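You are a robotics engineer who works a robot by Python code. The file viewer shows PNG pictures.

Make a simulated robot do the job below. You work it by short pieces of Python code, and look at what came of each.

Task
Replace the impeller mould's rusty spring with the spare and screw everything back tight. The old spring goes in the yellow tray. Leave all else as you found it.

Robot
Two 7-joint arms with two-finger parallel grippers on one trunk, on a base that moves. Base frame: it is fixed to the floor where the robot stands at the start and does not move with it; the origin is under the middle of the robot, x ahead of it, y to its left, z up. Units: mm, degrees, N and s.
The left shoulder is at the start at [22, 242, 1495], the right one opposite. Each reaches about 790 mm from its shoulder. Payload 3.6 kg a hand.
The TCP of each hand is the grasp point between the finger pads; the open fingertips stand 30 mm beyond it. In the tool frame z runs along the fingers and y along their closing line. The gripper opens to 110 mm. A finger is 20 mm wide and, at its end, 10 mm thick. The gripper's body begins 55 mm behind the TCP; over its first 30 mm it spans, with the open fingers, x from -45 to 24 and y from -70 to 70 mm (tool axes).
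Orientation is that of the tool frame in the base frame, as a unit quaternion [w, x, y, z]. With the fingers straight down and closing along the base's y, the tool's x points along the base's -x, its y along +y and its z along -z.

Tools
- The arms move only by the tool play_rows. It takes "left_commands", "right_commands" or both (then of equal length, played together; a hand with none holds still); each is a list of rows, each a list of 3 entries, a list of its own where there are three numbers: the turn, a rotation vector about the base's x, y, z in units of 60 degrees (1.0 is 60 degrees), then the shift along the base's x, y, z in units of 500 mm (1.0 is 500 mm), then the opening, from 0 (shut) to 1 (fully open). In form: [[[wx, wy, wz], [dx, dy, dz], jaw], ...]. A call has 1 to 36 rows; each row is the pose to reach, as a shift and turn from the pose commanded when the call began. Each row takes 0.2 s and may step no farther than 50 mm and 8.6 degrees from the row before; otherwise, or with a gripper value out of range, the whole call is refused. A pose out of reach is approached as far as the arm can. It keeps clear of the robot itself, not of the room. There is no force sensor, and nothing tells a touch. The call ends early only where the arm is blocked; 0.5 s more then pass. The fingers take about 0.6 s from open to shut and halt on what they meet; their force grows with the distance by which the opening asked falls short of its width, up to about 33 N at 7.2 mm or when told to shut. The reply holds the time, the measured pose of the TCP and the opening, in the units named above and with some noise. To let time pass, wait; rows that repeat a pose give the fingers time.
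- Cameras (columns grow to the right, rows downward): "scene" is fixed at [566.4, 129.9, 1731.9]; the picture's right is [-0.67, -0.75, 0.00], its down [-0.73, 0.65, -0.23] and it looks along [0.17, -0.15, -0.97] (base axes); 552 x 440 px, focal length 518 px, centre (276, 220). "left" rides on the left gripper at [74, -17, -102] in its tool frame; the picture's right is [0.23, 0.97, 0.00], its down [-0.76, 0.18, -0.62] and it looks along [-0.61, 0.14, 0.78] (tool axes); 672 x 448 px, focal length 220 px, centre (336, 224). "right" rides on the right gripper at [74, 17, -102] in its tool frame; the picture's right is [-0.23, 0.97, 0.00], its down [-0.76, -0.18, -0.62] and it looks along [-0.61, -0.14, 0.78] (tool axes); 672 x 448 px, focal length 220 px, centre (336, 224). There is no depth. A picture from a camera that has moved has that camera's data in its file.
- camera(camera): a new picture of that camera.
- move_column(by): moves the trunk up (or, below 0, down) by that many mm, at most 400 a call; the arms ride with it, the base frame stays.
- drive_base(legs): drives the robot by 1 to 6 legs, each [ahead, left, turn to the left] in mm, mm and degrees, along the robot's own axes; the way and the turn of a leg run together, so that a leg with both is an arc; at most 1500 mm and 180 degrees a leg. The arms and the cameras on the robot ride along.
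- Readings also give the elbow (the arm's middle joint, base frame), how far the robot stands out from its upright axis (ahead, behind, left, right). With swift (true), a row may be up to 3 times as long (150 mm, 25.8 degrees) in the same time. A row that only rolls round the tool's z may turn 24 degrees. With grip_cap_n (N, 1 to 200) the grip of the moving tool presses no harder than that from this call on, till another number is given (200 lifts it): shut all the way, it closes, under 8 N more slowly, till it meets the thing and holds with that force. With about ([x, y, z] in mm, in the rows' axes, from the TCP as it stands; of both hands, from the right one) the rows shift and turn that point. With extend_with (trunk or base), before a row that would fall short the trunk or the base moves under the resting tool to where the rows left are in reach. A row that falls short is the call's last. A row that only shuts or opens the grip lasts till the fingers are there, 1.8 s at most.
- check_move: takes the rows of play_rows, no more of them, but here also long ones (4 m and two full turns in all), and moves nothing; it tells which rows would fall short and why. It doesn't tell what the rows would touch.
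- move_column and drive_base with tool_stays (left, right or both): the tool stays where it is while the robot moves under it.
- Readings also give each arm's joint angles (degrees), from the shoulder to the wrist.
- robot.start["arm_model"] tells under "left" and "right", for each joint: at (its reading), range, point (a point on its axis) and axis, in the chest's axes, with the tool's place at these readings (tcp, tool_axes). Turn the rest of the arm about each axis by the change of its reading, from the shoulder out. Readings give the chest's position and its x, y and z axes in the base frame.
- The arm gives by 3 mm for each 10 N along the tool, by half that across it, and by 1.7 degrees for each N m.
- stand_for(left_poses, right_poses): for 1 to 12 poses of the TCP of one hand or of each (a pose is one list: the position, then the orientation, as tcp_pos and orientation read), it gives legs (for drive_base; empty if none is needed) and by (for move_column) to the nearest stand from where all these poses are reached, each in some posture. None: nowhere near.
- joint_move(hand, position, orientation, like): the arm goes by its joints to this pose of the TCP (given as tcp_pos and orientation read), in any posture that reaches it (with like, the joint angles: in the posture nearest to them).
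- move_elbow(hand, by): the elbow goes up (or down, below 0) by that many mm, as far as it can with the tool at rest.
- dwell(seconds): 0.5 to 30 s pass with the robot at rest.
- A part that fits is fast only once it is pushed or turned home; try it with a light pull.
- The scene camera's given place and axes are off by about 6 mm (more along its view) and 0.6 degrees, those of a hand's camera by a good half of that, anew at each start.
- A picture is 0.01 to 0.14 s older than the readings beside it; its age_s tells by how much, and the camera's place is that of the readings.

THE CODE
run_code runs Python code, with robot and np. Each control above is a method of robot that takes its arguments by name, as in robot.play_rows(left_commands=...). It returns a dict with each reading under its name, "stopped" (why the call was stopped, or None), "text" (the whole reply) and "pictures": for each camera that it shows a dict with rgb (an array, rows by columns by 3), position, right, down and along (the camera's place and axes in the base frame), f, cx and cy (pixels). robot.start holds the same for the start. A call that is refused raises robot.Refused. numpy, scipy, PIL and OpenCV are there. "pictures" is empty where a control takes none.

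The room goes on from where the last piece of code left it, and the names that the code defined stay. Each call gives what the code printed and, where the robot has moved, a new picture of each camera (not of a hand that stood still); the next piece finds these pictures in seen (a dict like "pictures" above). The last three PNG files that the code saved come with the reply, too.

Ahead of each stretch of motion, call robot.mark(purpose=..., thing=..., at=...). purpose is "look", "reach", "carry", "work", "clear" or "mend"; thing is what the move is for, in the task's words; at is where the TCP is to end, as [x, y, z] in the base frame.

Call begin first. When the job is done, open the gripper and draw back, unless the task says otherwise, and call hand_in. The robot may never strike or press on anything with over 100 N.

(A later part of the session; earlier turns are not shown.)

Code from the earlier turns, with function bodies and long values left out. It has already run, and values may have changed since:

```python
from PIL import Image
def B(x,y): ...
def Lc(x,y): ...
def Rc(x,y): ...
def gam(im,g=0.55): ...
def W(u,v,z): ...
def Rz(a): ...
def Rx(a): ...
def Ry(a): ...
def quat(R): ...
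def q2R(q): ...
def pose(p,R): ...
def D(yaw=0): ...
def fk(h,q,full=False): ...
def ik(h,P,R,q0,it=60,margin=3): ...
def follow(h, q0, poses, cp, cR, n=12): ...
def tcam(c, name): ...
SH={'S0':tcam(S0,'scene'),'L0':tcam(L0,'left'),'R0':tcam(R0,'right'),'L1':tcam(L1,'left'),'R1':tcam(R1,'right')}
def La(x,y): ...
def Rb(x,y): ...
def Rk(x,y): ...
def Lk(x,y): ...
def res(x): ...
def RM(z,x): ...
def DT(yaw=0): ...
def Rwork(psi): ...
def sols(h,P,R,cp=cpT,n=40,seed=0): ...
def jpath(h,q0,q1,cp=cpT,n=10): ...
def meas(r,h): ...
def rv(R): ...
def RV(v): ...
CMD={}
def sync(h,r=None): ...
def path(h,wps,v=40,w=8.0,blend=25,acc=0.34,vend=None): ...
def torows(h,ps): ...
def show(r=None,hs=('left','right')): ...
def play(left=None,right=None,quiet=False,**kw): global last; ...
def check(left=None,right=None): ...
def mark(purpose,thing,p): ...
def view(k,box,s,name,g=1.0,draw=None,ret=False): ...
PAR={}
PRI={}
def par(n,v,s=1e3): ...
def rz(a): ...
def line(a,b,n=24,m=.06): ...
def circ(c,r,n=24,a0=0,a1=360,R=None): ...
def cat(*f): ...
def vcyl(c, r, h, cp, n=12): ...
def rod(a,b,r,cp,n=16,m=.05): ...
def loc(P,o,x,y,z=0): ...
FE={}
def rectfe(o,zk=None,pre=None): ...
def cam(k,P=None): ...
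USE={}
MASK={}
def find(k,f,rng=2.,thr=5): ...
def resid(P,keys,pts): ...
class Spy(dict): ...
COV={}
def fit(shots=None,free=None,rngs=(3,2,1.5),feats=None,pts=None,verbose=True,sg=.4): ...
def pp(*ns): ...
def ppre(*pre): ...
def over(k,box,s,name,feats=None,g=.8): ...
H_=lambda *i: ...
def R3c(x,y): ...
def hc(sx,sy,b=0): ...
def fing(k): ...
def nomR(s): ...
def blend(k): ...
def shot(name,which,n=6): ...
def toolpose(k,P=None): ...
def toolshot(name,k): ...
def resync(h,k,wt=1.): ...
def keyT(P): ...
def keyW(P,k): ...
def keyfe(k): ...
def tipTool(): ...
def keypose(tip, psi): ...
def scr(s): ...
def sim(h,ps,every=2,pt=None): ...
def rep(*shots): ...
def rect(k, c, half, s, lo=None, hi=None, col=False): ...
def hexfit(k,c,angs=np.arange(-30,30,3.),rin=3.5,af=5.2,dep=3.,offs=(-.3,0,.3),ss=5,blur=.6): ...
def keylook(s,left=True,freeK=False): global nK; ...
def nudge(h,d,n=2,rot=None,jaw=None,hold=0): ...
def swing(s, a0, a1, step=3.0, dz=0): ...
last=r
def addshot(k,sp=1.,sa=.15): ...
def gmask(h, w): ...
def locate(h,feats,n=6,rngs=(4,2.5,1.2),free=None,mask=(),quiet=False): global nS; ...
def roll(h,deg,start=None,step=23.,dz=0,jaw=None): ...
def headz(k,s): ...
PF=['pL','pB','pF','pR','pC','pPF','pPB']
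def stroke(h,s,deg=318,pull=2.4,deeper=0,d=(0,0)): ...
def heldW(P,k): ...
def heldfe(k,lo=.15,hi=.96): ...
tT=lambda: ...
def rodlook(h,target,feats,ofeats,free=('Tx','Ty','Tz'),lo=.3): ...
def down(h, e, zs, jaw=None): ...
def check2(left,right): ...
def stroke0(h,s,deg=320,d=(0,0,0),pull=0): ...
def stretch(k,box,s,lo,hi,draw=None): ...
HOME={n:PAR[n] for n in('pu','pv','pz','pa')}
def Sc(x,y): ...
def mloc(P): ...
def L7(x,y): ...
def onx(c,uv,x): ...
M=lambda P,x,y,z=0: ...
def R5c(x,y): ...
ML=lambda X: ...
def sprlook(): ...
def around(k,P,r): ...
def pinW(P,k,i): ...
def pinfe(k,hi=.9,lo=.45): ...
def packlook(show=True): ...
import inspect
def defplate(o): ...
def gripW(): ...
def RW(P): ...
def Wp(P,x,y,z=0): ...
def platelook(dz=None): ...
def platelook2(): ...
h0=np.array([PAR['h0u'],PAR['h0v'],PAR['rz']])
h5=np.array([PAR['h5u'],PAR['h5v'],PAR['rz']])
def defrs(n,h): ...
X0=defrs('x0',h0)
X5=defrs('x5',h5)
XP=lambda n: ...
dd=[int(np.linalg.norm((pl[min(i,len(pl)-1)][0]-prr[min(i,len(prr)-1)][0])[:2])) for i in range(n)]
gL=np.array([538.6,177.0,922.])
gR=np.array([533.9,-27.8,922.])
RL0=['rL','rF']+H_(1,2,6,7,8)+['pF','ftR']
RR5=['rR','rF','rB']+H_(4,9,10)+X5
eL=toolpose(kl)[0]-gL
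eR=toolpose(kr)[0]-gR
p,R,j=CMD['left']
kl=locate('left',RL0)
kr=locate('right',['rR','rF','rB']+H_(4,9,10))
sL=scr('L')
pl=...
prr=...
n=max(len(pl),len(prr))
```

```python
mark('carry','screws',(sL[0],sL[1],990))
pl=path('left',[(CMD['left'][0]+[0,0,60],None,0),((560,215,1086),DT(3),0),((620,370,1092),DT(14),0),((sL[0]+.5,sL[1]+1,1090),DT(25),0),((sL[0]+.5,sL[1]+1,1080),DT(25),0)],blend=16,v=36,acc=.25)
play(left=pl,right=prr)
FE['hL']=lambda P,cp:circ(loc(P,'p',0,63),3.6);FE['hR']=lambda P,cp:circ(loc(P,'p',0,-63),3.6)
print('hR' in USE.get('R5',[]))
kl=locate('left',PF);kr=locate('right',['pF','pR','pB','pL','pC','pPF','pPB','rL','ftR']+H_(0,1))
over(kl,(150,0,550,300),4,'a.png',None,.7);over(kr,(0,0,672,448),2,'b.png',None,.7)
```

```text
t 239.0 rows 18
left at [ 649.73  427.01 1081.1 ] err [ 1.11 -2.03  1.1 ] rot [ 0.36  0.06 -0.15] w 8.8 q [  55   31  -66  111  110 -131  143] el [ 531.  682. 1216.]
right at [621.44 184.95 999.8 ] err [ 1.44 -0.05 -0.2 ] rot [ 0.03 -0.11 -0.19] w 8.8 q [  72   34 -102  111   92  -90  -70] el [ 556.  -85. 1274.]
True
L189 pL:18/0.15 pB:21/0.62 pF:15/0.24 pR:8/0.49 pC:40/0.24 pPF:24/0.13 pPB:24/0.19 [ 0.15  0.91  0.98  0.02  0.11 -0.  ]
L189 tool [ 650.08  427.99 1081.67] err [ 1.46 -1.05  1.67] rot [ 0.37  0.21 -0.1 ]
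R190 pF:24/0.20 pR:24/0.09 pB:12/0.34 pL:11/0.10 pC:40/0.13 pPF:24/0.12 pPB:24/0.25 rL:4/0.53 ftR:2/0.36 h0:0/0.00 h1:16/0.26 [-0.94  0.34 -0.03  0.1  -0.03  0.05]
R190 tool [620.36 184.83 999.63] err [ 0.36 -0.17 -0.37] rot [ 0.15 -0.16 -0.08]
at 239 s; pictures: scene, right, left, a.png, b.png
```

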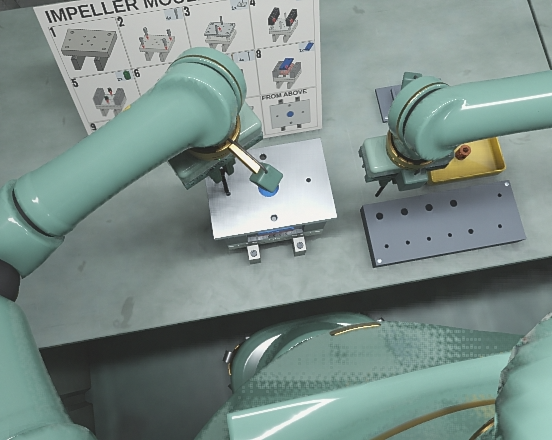

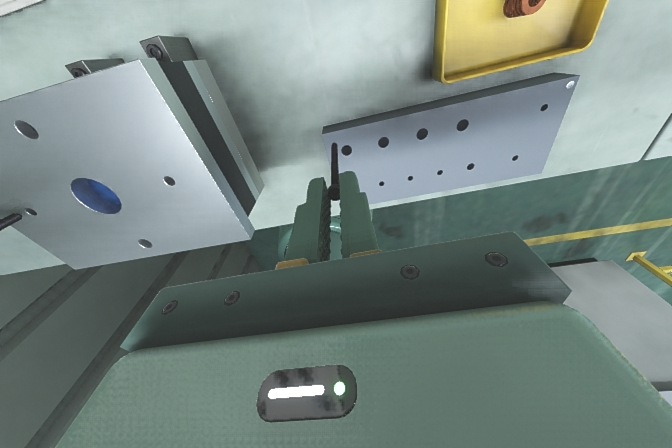

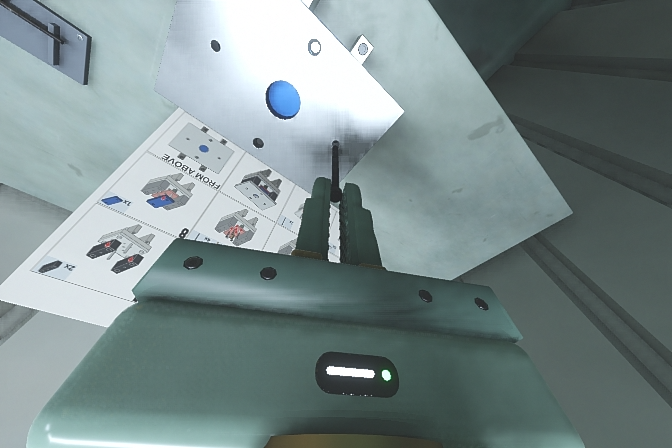

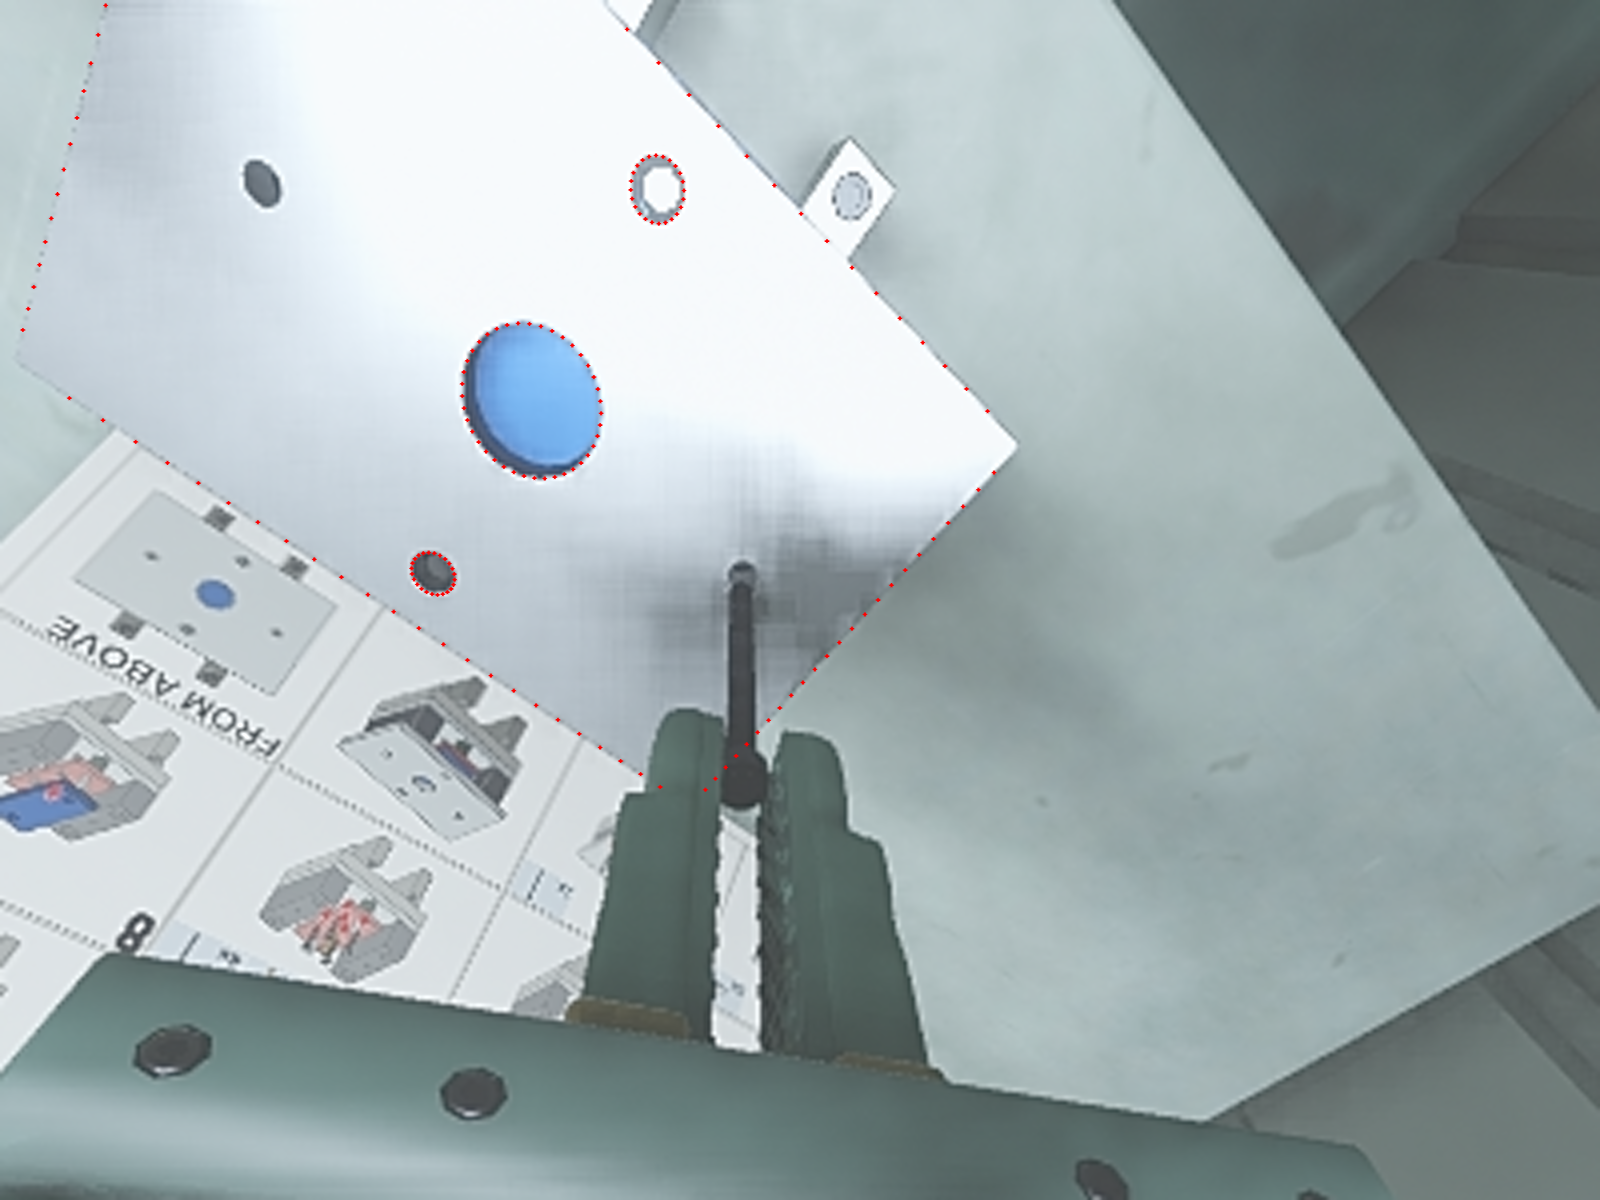

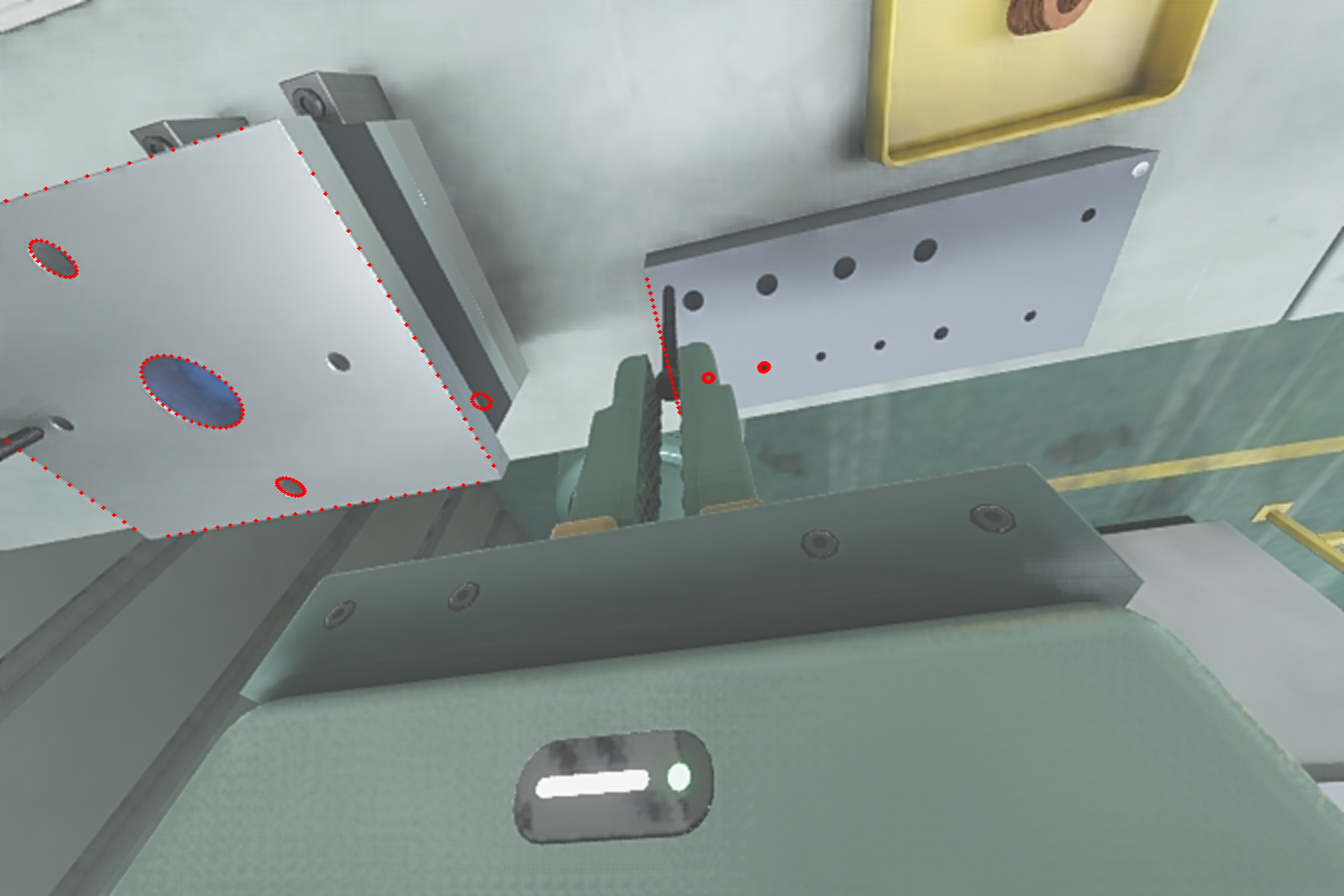

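```python
for nm,s0,s1 in (('L',(-1,1),(1,1)),('R',(-1,-1),(1,-1))):
    FE['h'+nm]=lambda P,cp,s0=s0,s1=s1:line(loc(P,'h',s0[0]*P['hA'],s0[1]*P['hB']),loc(P,'h',s1[0]*P['hA'],s1[1]*P['hB']))
FE['pSL']=lambda P,cp:circ(loc(P,'p',0,63),3.6);FE['pSR']=lambda P,cp:circ(loc(P,'p',0,-63),3.6)
FE['ftRB']=lambda P,cp:circ(M(P,P['fx'],-P['fy'],P['fzz']),P['frr'],16)
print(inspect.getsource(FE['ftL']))
OR=['pF','pR','pB','pC','pPF','pPB','pSR','pSL','rB','rF']+H_(1,2,3,4,6,7,8,9)+['ftRB']
OLf=['pL','pF','pR','pC','pPF','pPB','pSR','ftL']
kl=locate('left',OLf+['qF'],quiet=True);kr=locate('right',OR,quiet=True)
for n in('pu','pv','pz','pa'):PRI[n]=(HOME[n],1. if n!='pz' else .4)
fit(shots=[kl,kr],free=lambda n:n in('pu','pv','pz','pa') or n.startswith((kl+'.',kr+'.')),rngs=(2,1.2),sg=.25);pp('pu','pv','pz','pa');print(HOME,M(PAR,0,0))
PNOW={n:PAR[n] for n in HOME}
print(loc(PAR,'p',0,63),M(PAR,0,63),scr('L'))
par('Tx',0,2);par('Ty',0,1.5);par('Tz',118.6,.5);par('Tu',0,1);par('Tv',0,.3)
k,e=rodlook('left',loc(PAR,'p',0,63),OLf,[f for f in OR if f!='pSL']+['pSL'],free=('Tx','Ty','Tz','Tu'))
```

```text
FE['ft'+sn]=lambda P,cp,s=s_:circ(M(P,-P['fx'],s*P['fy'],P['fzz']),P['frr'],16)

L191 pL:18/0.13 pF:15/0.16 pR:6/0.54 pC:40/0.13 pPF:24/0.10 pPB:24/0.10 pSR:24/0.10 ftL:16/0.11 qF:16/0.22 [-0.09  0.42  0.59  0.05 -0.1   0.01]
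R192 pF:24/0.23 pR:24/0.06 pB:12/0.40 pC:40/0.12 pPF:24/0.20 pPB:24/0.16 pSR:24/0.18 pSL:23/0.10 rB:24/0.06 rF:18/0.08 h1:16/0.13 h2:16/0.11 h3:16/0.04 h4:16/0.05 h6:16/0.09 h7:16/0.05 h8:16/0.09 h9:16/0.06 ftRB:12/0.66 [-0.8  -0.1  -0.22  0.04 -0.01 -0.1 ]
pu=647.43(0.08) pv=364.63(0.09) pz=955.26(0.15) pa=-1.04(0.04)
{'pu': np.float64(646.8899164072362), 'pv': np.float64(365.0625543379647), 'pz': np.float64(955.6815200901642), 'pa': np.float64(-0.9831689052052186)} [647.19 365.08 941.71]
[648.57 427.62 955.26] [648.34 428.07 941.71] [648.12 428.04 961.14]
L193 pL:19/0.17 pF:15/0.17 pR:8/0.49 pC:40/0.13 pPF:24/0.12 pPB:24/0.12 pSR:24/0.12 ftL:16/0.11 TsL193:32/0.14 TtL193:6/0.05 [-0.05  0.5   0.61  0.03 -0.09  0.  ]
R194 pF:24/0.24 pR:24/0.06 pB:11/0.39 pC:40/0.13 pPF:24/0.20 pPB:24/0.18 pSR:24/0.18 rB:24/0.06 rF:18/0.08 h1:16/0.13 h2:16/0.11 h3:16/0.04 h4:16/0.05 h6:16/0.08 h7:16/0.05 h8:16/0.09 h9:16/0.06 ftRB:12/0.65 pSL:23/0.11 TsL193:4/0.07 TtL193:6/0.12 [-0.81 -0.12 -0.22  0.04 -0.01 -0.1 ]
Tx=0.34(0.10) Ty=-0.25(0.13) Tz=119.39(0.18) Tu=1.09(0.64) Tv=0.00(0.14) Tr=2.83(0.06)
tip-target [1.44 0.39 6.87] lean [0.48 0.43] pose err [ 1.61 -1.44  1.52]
at 239 s; pictures: a.png
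```

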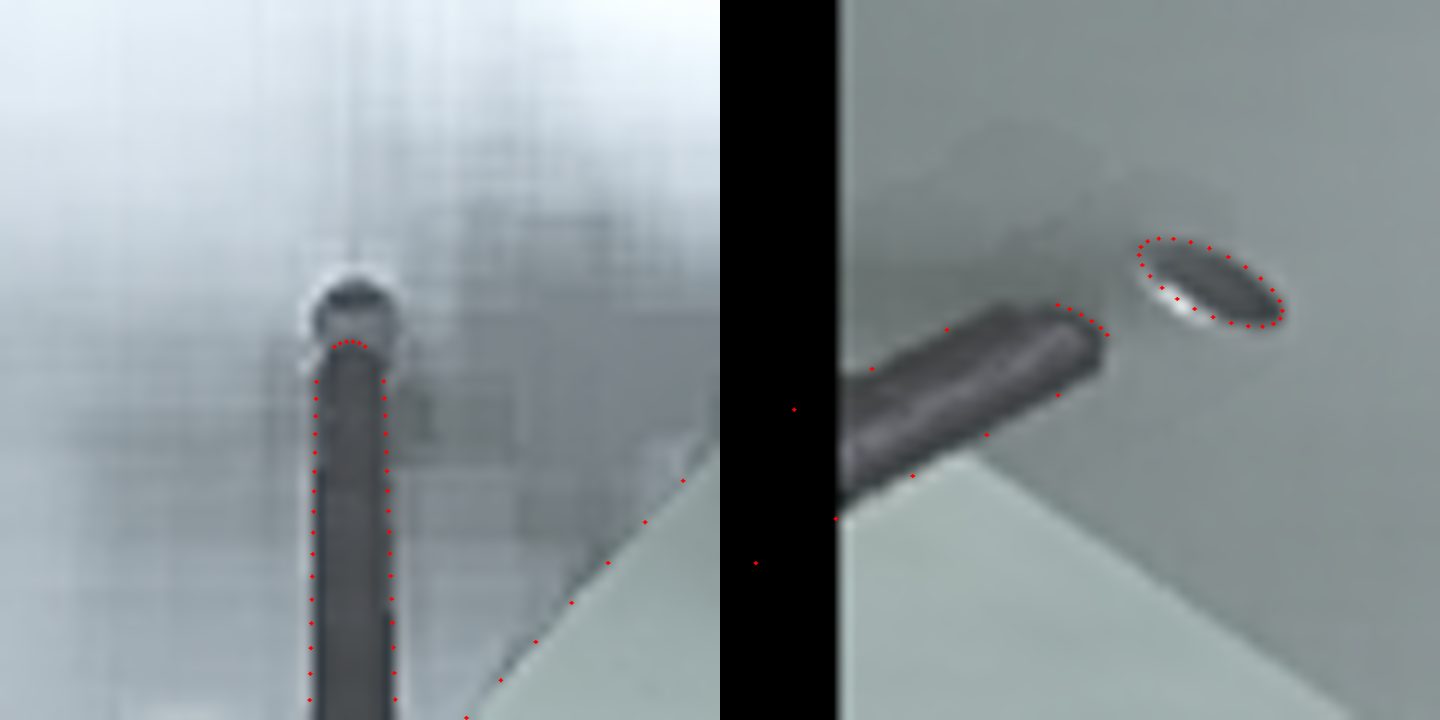

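```python
for s,y in(('L',63),('R',-63)):
    c=(loc(PAR,'p',0,y)+M(PAR,0,y))/2;PAR['s'+s+'u'],PAR['s'+s+'v']=c[:2]
hLp=loc(PAR,'p',0,63)
play(left=down('left',[1.6,.2,e[2]],(4.5,2,-.5,-3)))
OR2=[f for f in OR if f not in('pSL','ftRB')]
k,e=rodlook('left',hLp,OLf,OR2,free=())
```

```text
t 240.2 rows 4
left at [ 647.23  426.88 1069.2 ] err [ 0.21 -1.96 -0.93] rot [ 0.36  0.06 -0.15] w 8.8 q [  53   31  -66  112  107 -130  142] el [ 527.  683. 1208.]
L195 pL:19/0.19 pF:15/0.48 pR:11/0.17 pC:40/0.10 pPF:24/0.13 pPB:24/0.15 pSR:24/0.15 ftL:16/0.10 TsL195:29/0.14 TtL195:0/0.00 [0.61 0.53 0.36 0.04 0.05 0.01]
R196 pF:24/0.22 pR:24/0.09 pB:12/0.23 pC:40/0.15 pPF:24/0.21 pPB:24/0.27 pSR:24/0.18 rB:24/0.05 rF:19/0.13 h1:16/0.12 h2:16/0.06 h3:16/0.10 h4:16/0.04 h6:16/0.06 h7:16/0.08 h8:16/0.05 h9:16/0.09 TsL195:11/0.23 TtL195:0/0.00 [-0.58  0.08 -0.26  0.05  0.02  0.  ]
Tx=0.34(0.10) Ty=-0.25(0.13) Tz=119.39(0.18) Tu=1.09(0.64) Tv=0.00(0.14) Tr=2.83(0.06)
tip-target [-1.54  0.52 -4.7 ] lean [0.44 0.5 ] pose err [ 0.32 -1.25 -0.17]
at 240 s; pictures: scene, left, a.png
```

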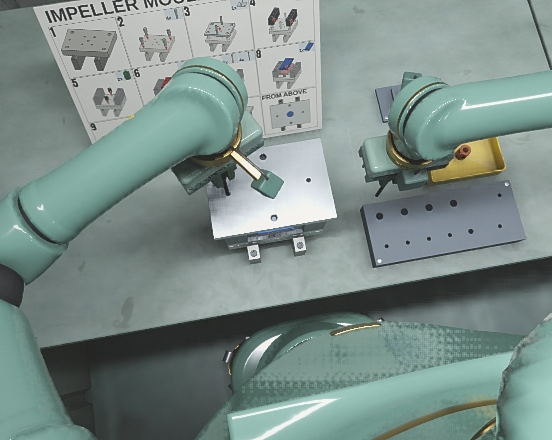

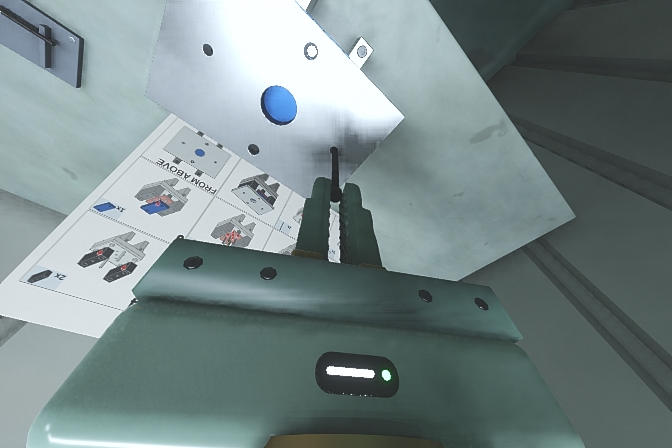

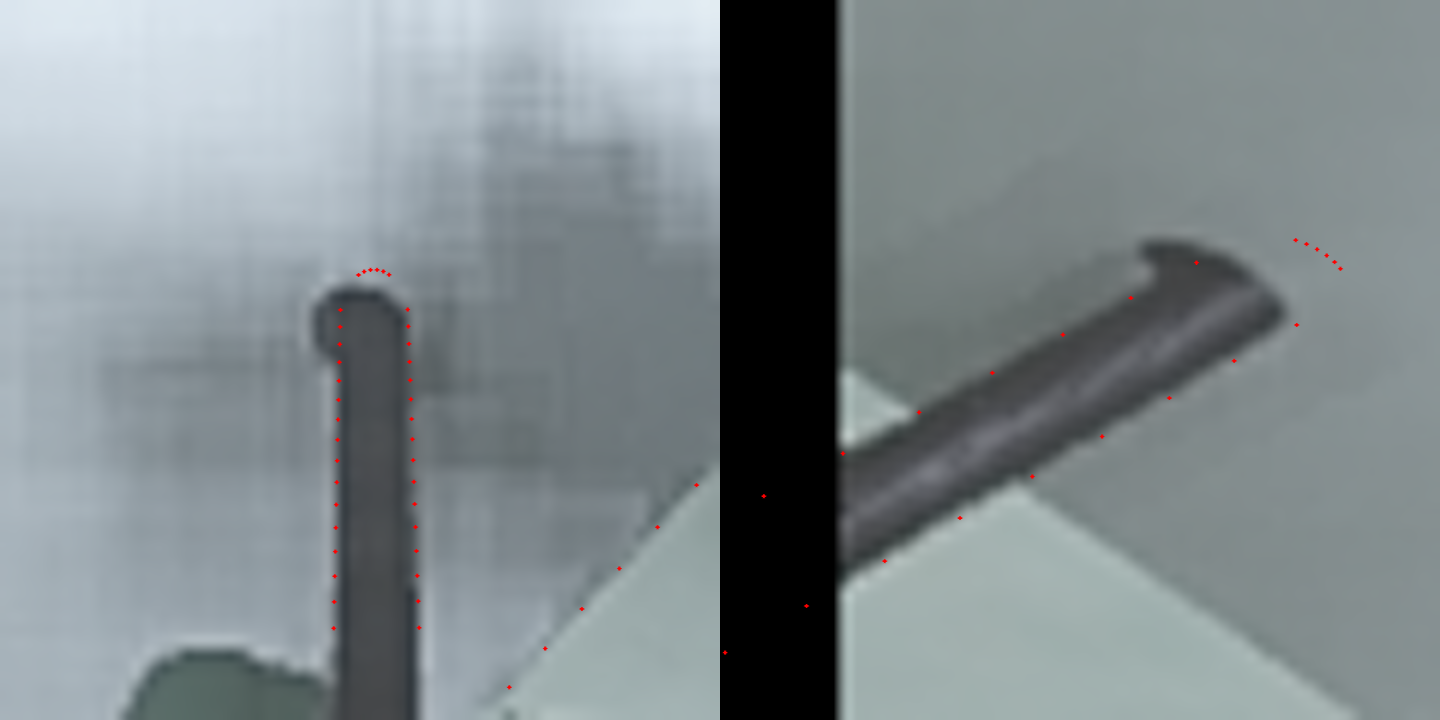

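```python
play(left=down('left',[-1.2,.3,e[2]],(-7,-11,-15,-19,-23)))
k,e=rodlook('left',hLp,OLf,OR2,free=())
```

```text
t 241.5 rows 5
left at [ 648.46  427.17 1052.5 ] err [ 0.24 -1.37  0.68] rot [ 0.46  0.12 -0.15] w 8.8 q [  50   30  -64  110  103 -130  139] el [ 513.  681. 1194.]
L197 pL:16/0.11 pF:14/0.47 pR:11/0.04 pC:40/0.12 pPF:24/0.24 pPB:24/0.07 pSR:24/0.21 ftL:16/0.09 TsL197:27/0.20 TtL197:2/0.08 [ 0.3   0.   -0.13 -0.03  0.09 -0.04]
R198 pF:24/0.25 pR:24/0.09 pB:11/0.22 pC:40/0.15 pPF:24/0.18 pPB:24/0.30 pSR:24/0.14 rB:24/0.07 rF:19/0.14 h1:16/0.14 h2:16/0.06 h3:16/0.08 h4:16/0.03 h6:16/0.07 h7:16/0.07 h8:16/0.06 h9:16/0.09 TsL197:10/0.29 TtL197:0/0.00 [-0.64  0.05 -0.24  0.05  0.01  0.  ]
Tx=0.34(0.10) Ty=-0.25(0.13) Tz=119.39(0.18) Tu=1.09(0.64) Tv=0.00(0.14) Tr=2.83(0.06)
tip-target [ -0.92  -0.04 -23.38] lean [0.3  0.43] pose err [ 0.04 -1.38 -0.55]
at 242 s; pictures: scene, left, a.png
```

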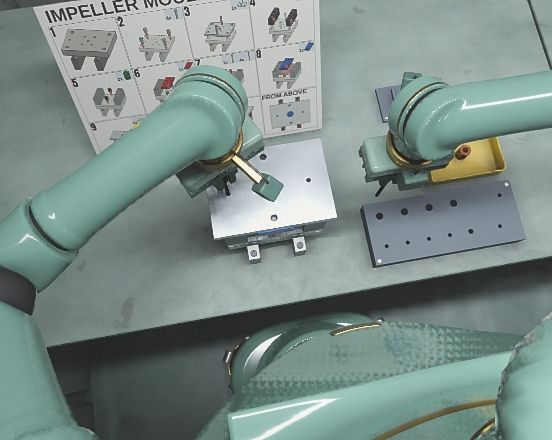

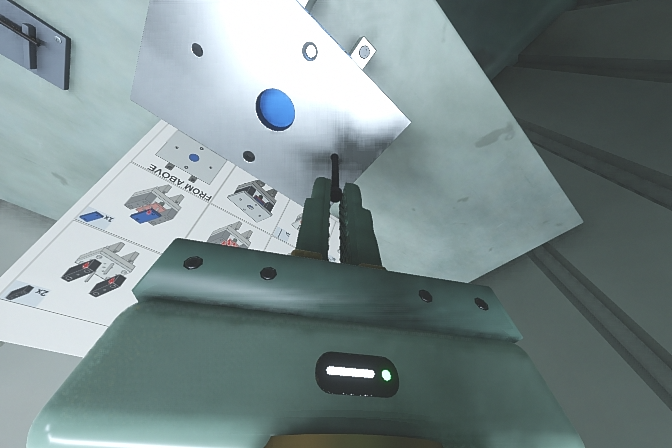

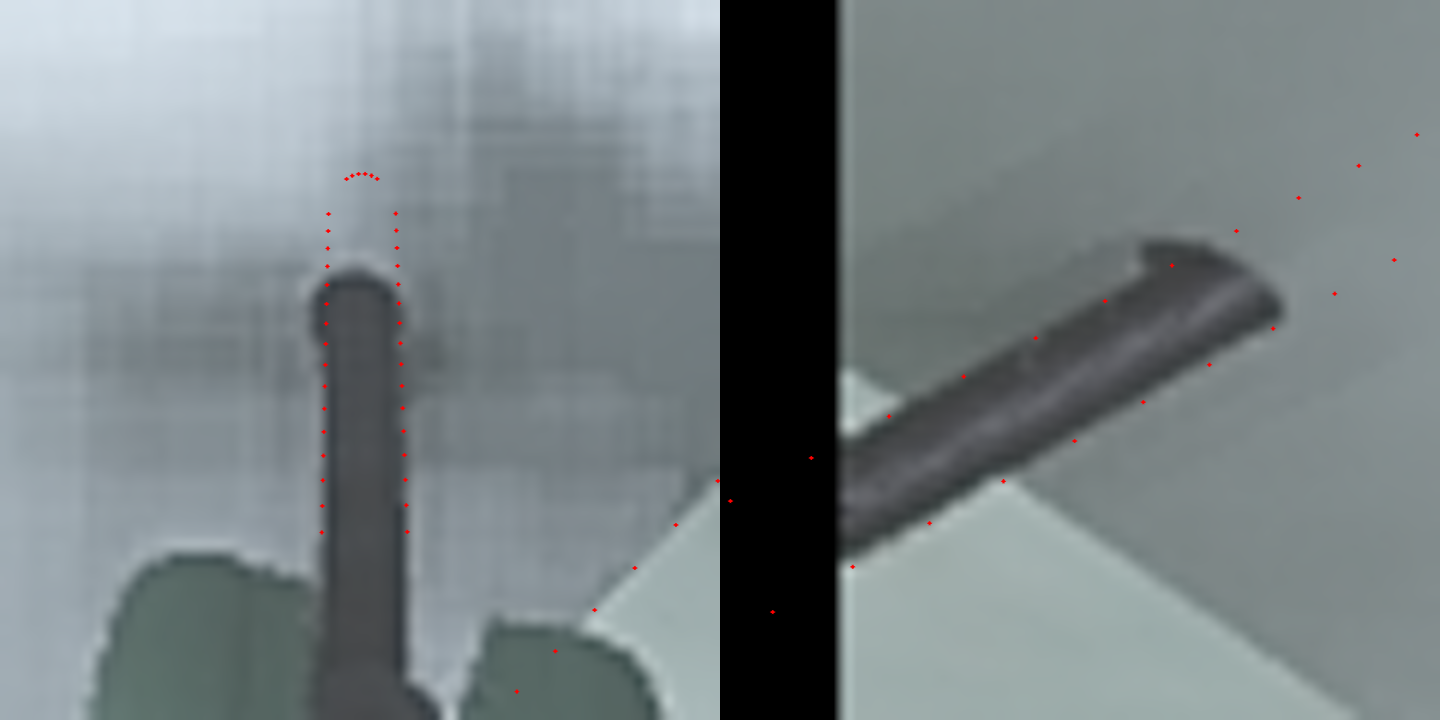

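```python
play(left=down('left',[-.9,0,e[2]],(-29,-39,-51,-61,-67,-70.5,-73)))
kl=locate('left',OLf);p,R=toolpose(kl);e=p+R@tT()-hLp;print('tip',e,'head',p+R@[PAR['Tu'],0,26]-scr('L'))
kr=locate('right',OR2,quiet=True);hf=heldfe(kl,0,.2)
Image.fromarray(np.hstack([over(q,around(q,hLp+[0,0,12],36),10,None,USE[q]+hf[:1],.7) for q in(kl,kr)])).save('a.png')
```

```text
t 243.2 rows 7
left at [ 648.31  427.42 1003.  ] err [-0.81 -1.11  0.8 ] rot [ 0.46  0.12 -0.15] w 8.8 q [  42   28  -62  105   92 -124  130] el [ 496.  671. 1165.]
L199 pL:10/0.14 pF:14/0.16 pR:11/0.18 pC:40/0.24 pPF:24/0.27 pPB:24/0.11 pSR:24/0.29 ftL:16/0.21 [-0.38 -0.34 -0.04  0.01 -0.11  0.16]
L199 tool [ 648.03  427.34 1002.89] err [-1.09 -1.2   0.69] rot [ 0.42 -0.    0.01]
tip [ -0.74   0.21 -71.76] head [-1.41 -0.78 15.75]
at 243 s; pictures: scene, left, a.png
```

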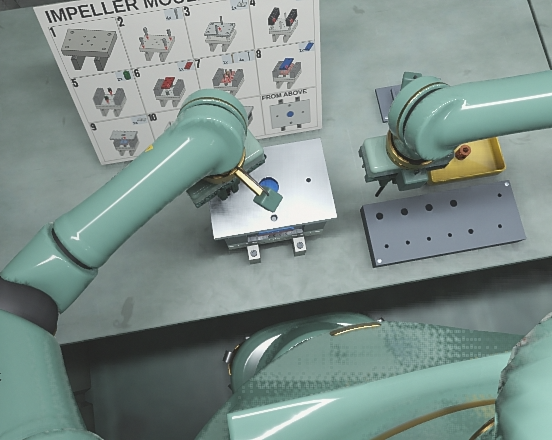

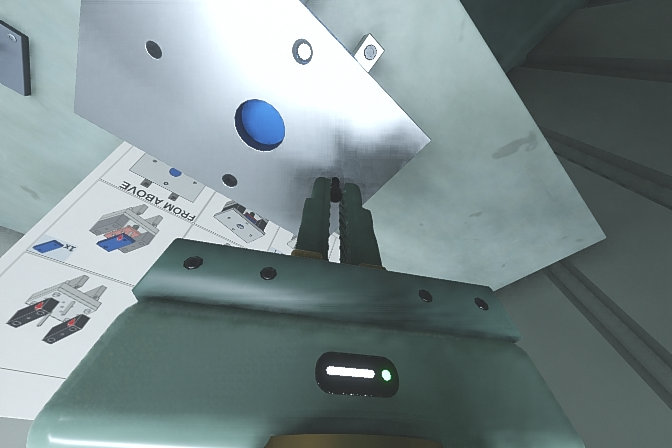

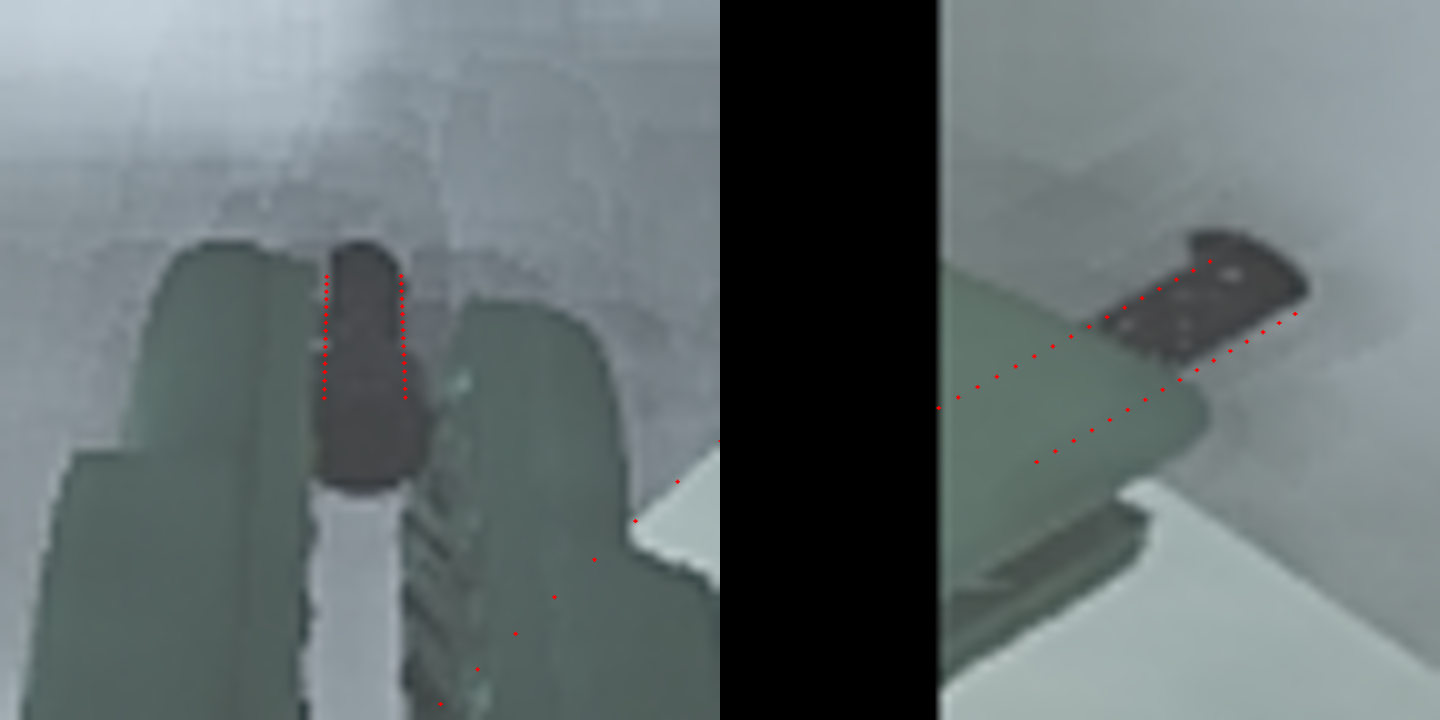

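```python
play(left=down('left',[-.7,-.5,e[2]],(-75,-79,-82.5,-85,-86)))
kl=locate('left',OLf);p,R=toolpose(kl);e=p+R@tT()-hLp;print('tip',e,'tool',p-scr('L'))
PAR['zL']=4.5;headz(kl,'L')
kr=locate('right',OR2,quiet=True)
Image.fromarray(np.hstack([over(q,around(q,hLp+[0,0,12],30),12,None,USE[q]+['uL'],.6) for q in(kl,kr)])).save('a.png')
```

```text
t 244.2 rows 5
left at [649.8  427.28 992.6 ] err [-0.02 -1.76  4.64] rot [ 0.2   0.11 -0.15] w 8.8 q [  42   27  -62  103   90 -122  128] el [ 490.  669. 1160.]
L201 pL:10/0.15 pF:13/0.16 pR:11/0.15 pC:40/0.29 pPF:24/0.34 pPB:24/0.12 pSR:24/0.31 ftL:16/0.12 [-0.23  0.23 -0.06  0.09 -0.15  0.14]
L201 tool [649.64 427.3  992.41] err [-0.18 -1.74  4.45] rot [ 0.39 -0.09  0.01]
tip [  1.06   0.11 -82.24] tool [ 1.19 -0.55 31.27]
zL=8.05(0.15)
at 244 s; pictures: scene, left, a.png
```

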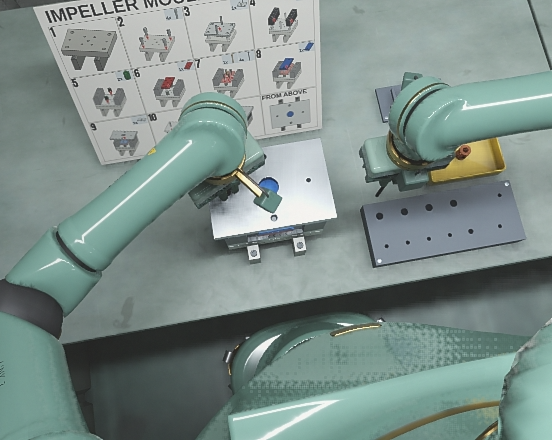

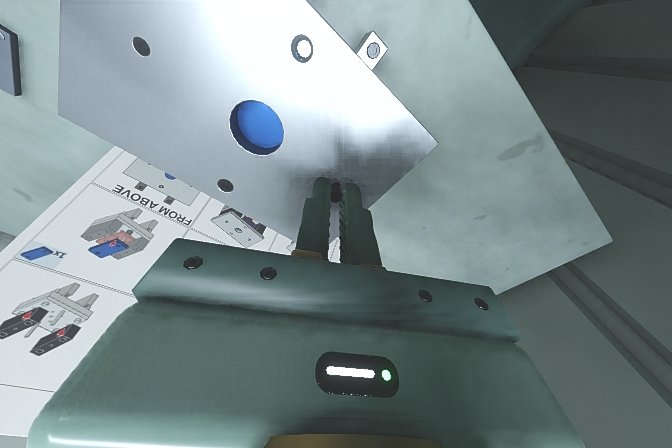

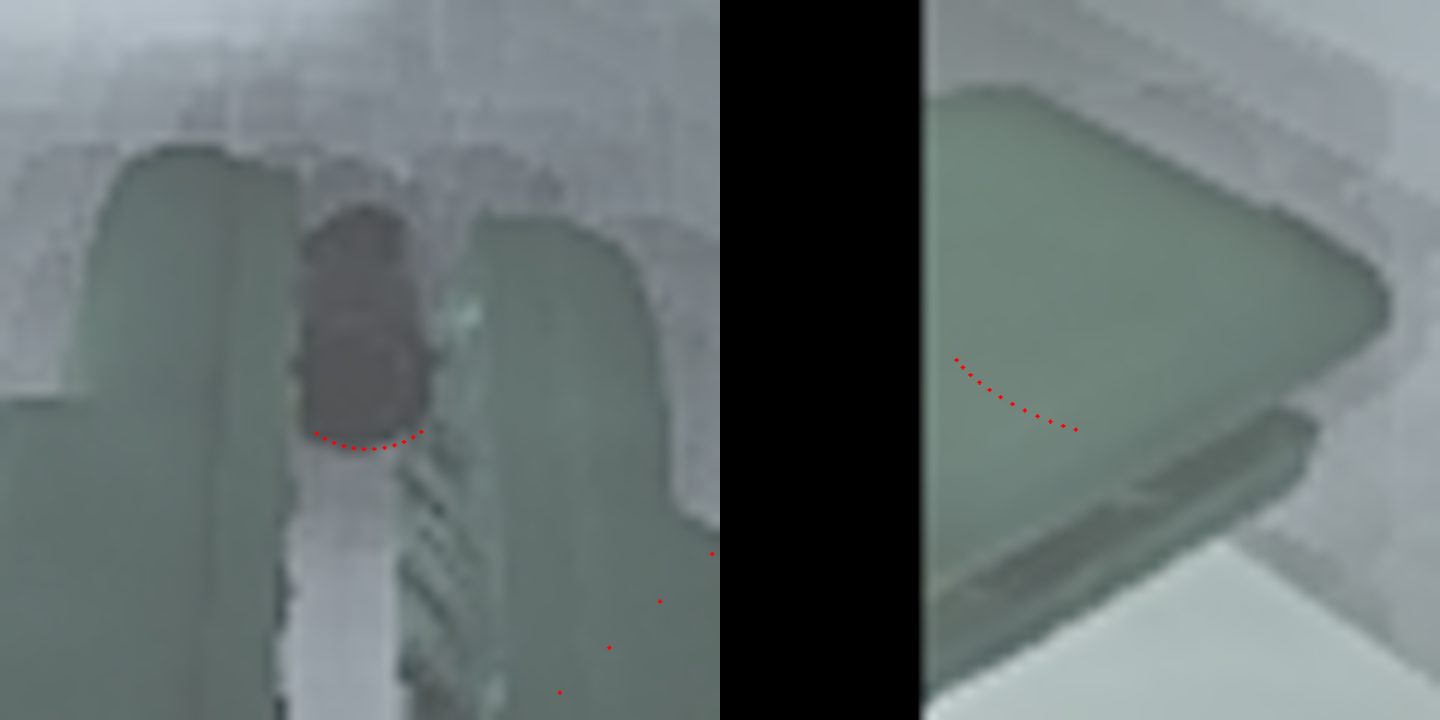

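```python
mark('work','left screw',scr('L')+[0,0,26])
p,R,j=CMD['left']
ps=[(p+[-1.,.5,2.],R@Rz(5),0)];ps+=roll('left',-273,ps[-1])
play(left=ps);tin={'L':278,'R':0}
def spinlook(h,s,ofe=None):
    k=locate(h,PF+['pS'+('R' if s=='L' else 'L')],quiet=True);p,R=toolpose(k);e=p-scr(s)
    print('turns in %.2f'%(tin[s]/360),'tool-screw',e,'err',p-CMD[h][0],'rot',rv(R@CMD[h][1].T),'w',last[h+'_width']);headz(k,s)
    over(k,around(k,scr(s)+[0,0,4],26),12,'a.png',['u'+s],.6)
    return k,e
PAR['zL']=6.5
k,e=spinlook('left','L')
```

```text
t 247.4 rows 14
left at [647.7  427.64 992.8 ] err [-1.12 -1.9   2.84] rot [-0.07  0.15  0.37] w 8.8 q [  43   28  -64  103   90 -120 -150] el [ 494.  672. 1163.]
turns in 0.77 tool-screw [ 0.58 -0.19 31.23] err [ 0.22 -1.88  2.41] rot [-0.01 -0.08  0.3 ] w 8.8
zL=7.00(0.12)
at 247 s; pictures: scene, left, a.png
```

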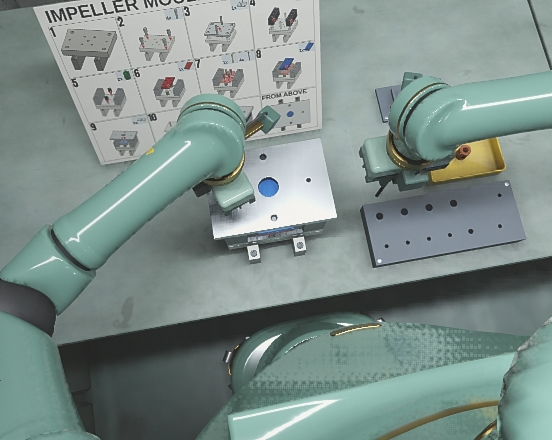

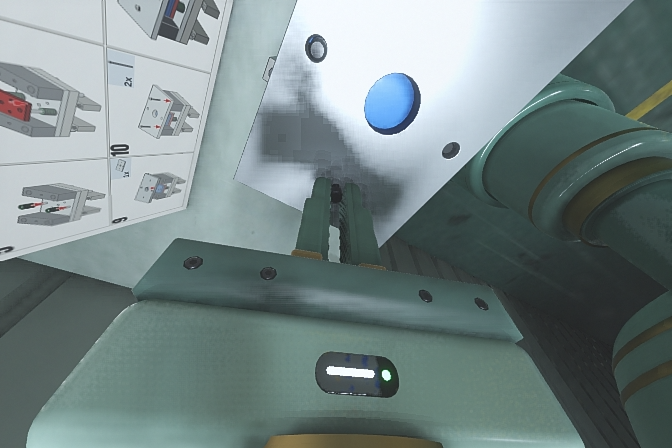

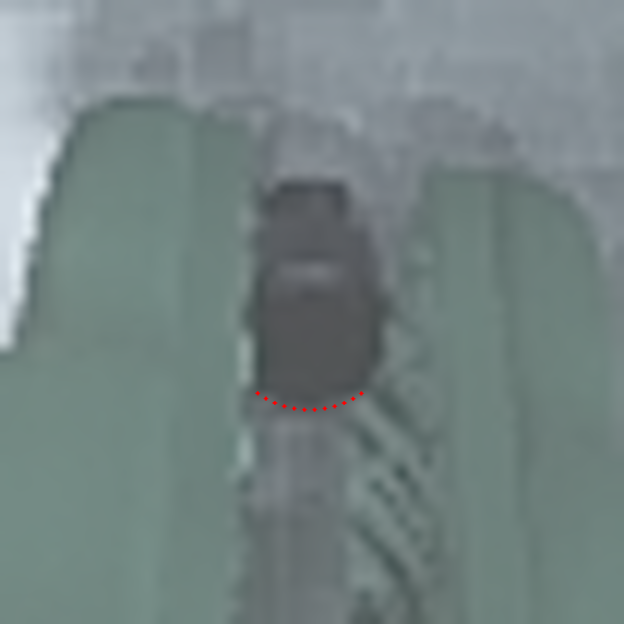

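```python
p,R,j=CMD['left']
ps=[(p+[0,0,1.5],R,0),(p+[0,0,1.5],R,13)];ps+=roll('left',305,ps[-1])
play(left=ps)
k,e=spinlook('left','L')
kr=locate('right',OR2,quiet=True)
Image.fromarray(np.hstack([over(q,around(q,hLp+[0,0,8],26),14,None,['uL','pSL'],.6) for q in(k,kr)])).save('a.png')
```

```text
t 251.5 rows 17
left at [648.41 428.78 991.6 ] err [-0.41 -0.76  0.14] rot [0.1  0.4  0.23] w 12.9 q [  42   28  -63  103   90 -122  155] el [ 491.  670. 1164.]
turns in 0.77 tool-screw [ 0.28  1.05 30.62] err [-0.08 -0.64  0.3 ] rot [0.19 0.46 0.24] w 12.9
zL=6.12(0.16)
at 251 s; pictures: scene, left, a.png
```

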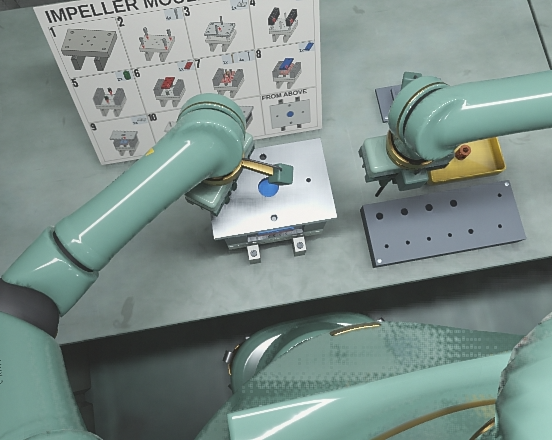

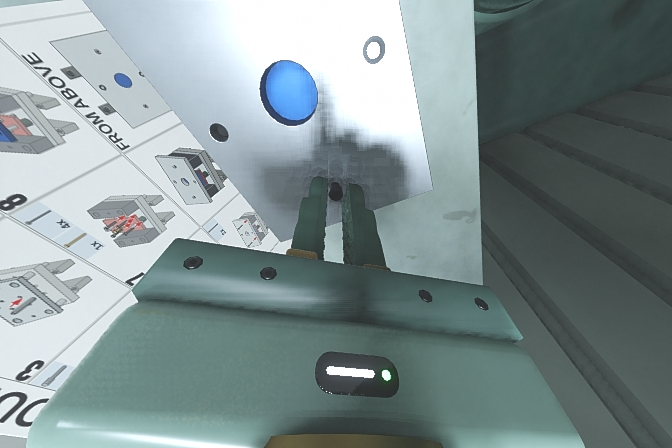

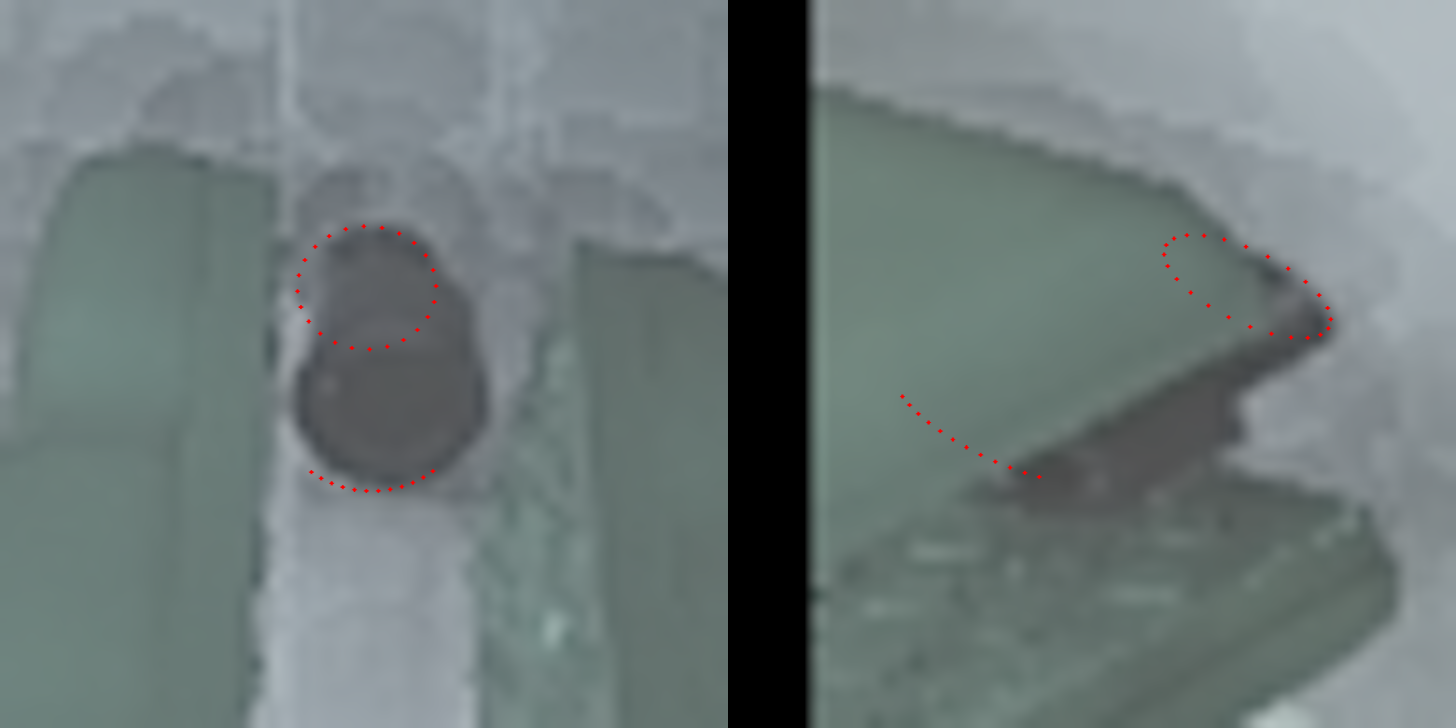

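```python
def headfe(s):
    def f(P,cp):
        c=np.array([P['H'+s+'u'],P['H'+s+'v'],P['pz']+P['sh']+P['H'+s+'z']]);a=np.degrees(np.arctan2(cp[1]-c[1],cp[0]-c[0]))
        return cat(circ(c,P['sr'],14,a+90,a+270),circ(c-[0,0,P['sh']],P['sr'],3,a-90,a-55),circ(c-[0,0,P['sh']],P['sr'],3,a+55,a+90))
    FE['H'+s]=f;return 'H'+s
headfe('L');headfe('R')
def headfit(s,ks,z0,d0=(0,0),masks=None):
    par('H'+s+'u',scr(s)[0]+d0[0],2);par('H'+s+'v',scr(s)[1]+d0[1],2);par('H'+s+'z',z0,2)
    sv={k:(USE[k],MASK.get(k,[])) for k in ks}
    for k in ks:USE[k]=['H'+s];MASK[k]=(masks or {}).get(k,[])
    fit(shots=ks,free=lambda n:n.startswith('H'+s),rngs=(2,1.2,1),sg=.25,verbose=False)
    print('head',PAR['H'+s+'u']-scr(s)[0],PAR['H'+s+'v']-scr(s)[1],PAR['H'+s+'z'],[round(COV['H'+s+a],2) for a in 'uvz'])
    Image.fromarray(np.hstack([over(q,around(q,scr(s)+[0,0,2],26),14,None,['H'+s,'pS'+s],.6) for q in ks])).save('a.png')
    for k in ks:USE[k],MASK[k]=sv[k]
b=around(kr,hLp+[0,0,8],26)
mk=[[(b[0]+x/14,b[1]+y/14) for x,y in((0,0),(640,250),(240,510),(0,640))]]
headfit('L',[k,kr],7.5,(-1,0),{kr:mk})
# earlier free-standing states, for comparison
print([(n,SH[n]['name'],SH[n]['w'],SH[n]['cmd'][0].round(0)) for n in SH if n[0]=='L' and n[1:].isdigit() and 105<int(n[1:])<118])
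```

```text
head -1.400875303580051 -0.5738107158710477 7.700672137575811 [np.float64(0.07), np.float64(0.16), np.float64(0.15)]
[('L107', 'left', 13.6, array([648., 428., 987.])), ('L108', 'left', 8.5, array([648., 428., 990.])), ('L110', 'left', 8.7, array([648., 428., 991.])), ('L111', 'left', 8.3, array([648., 428., 992.])), ('L112', 'left', 8.3, array([648., 428., 992.])), ('L113', 'left', 8.8, array([648., 428., 991.])), ('L114', 'left', 8.8, array([ 648.,  428., 1072.])), ('L116', 'left', 8.8, array([ 648.,  428., 1096.])), ('L117', 'left', 8.8, array([538., 177., 960.]))]
at 251 s; pictures: a.png
```

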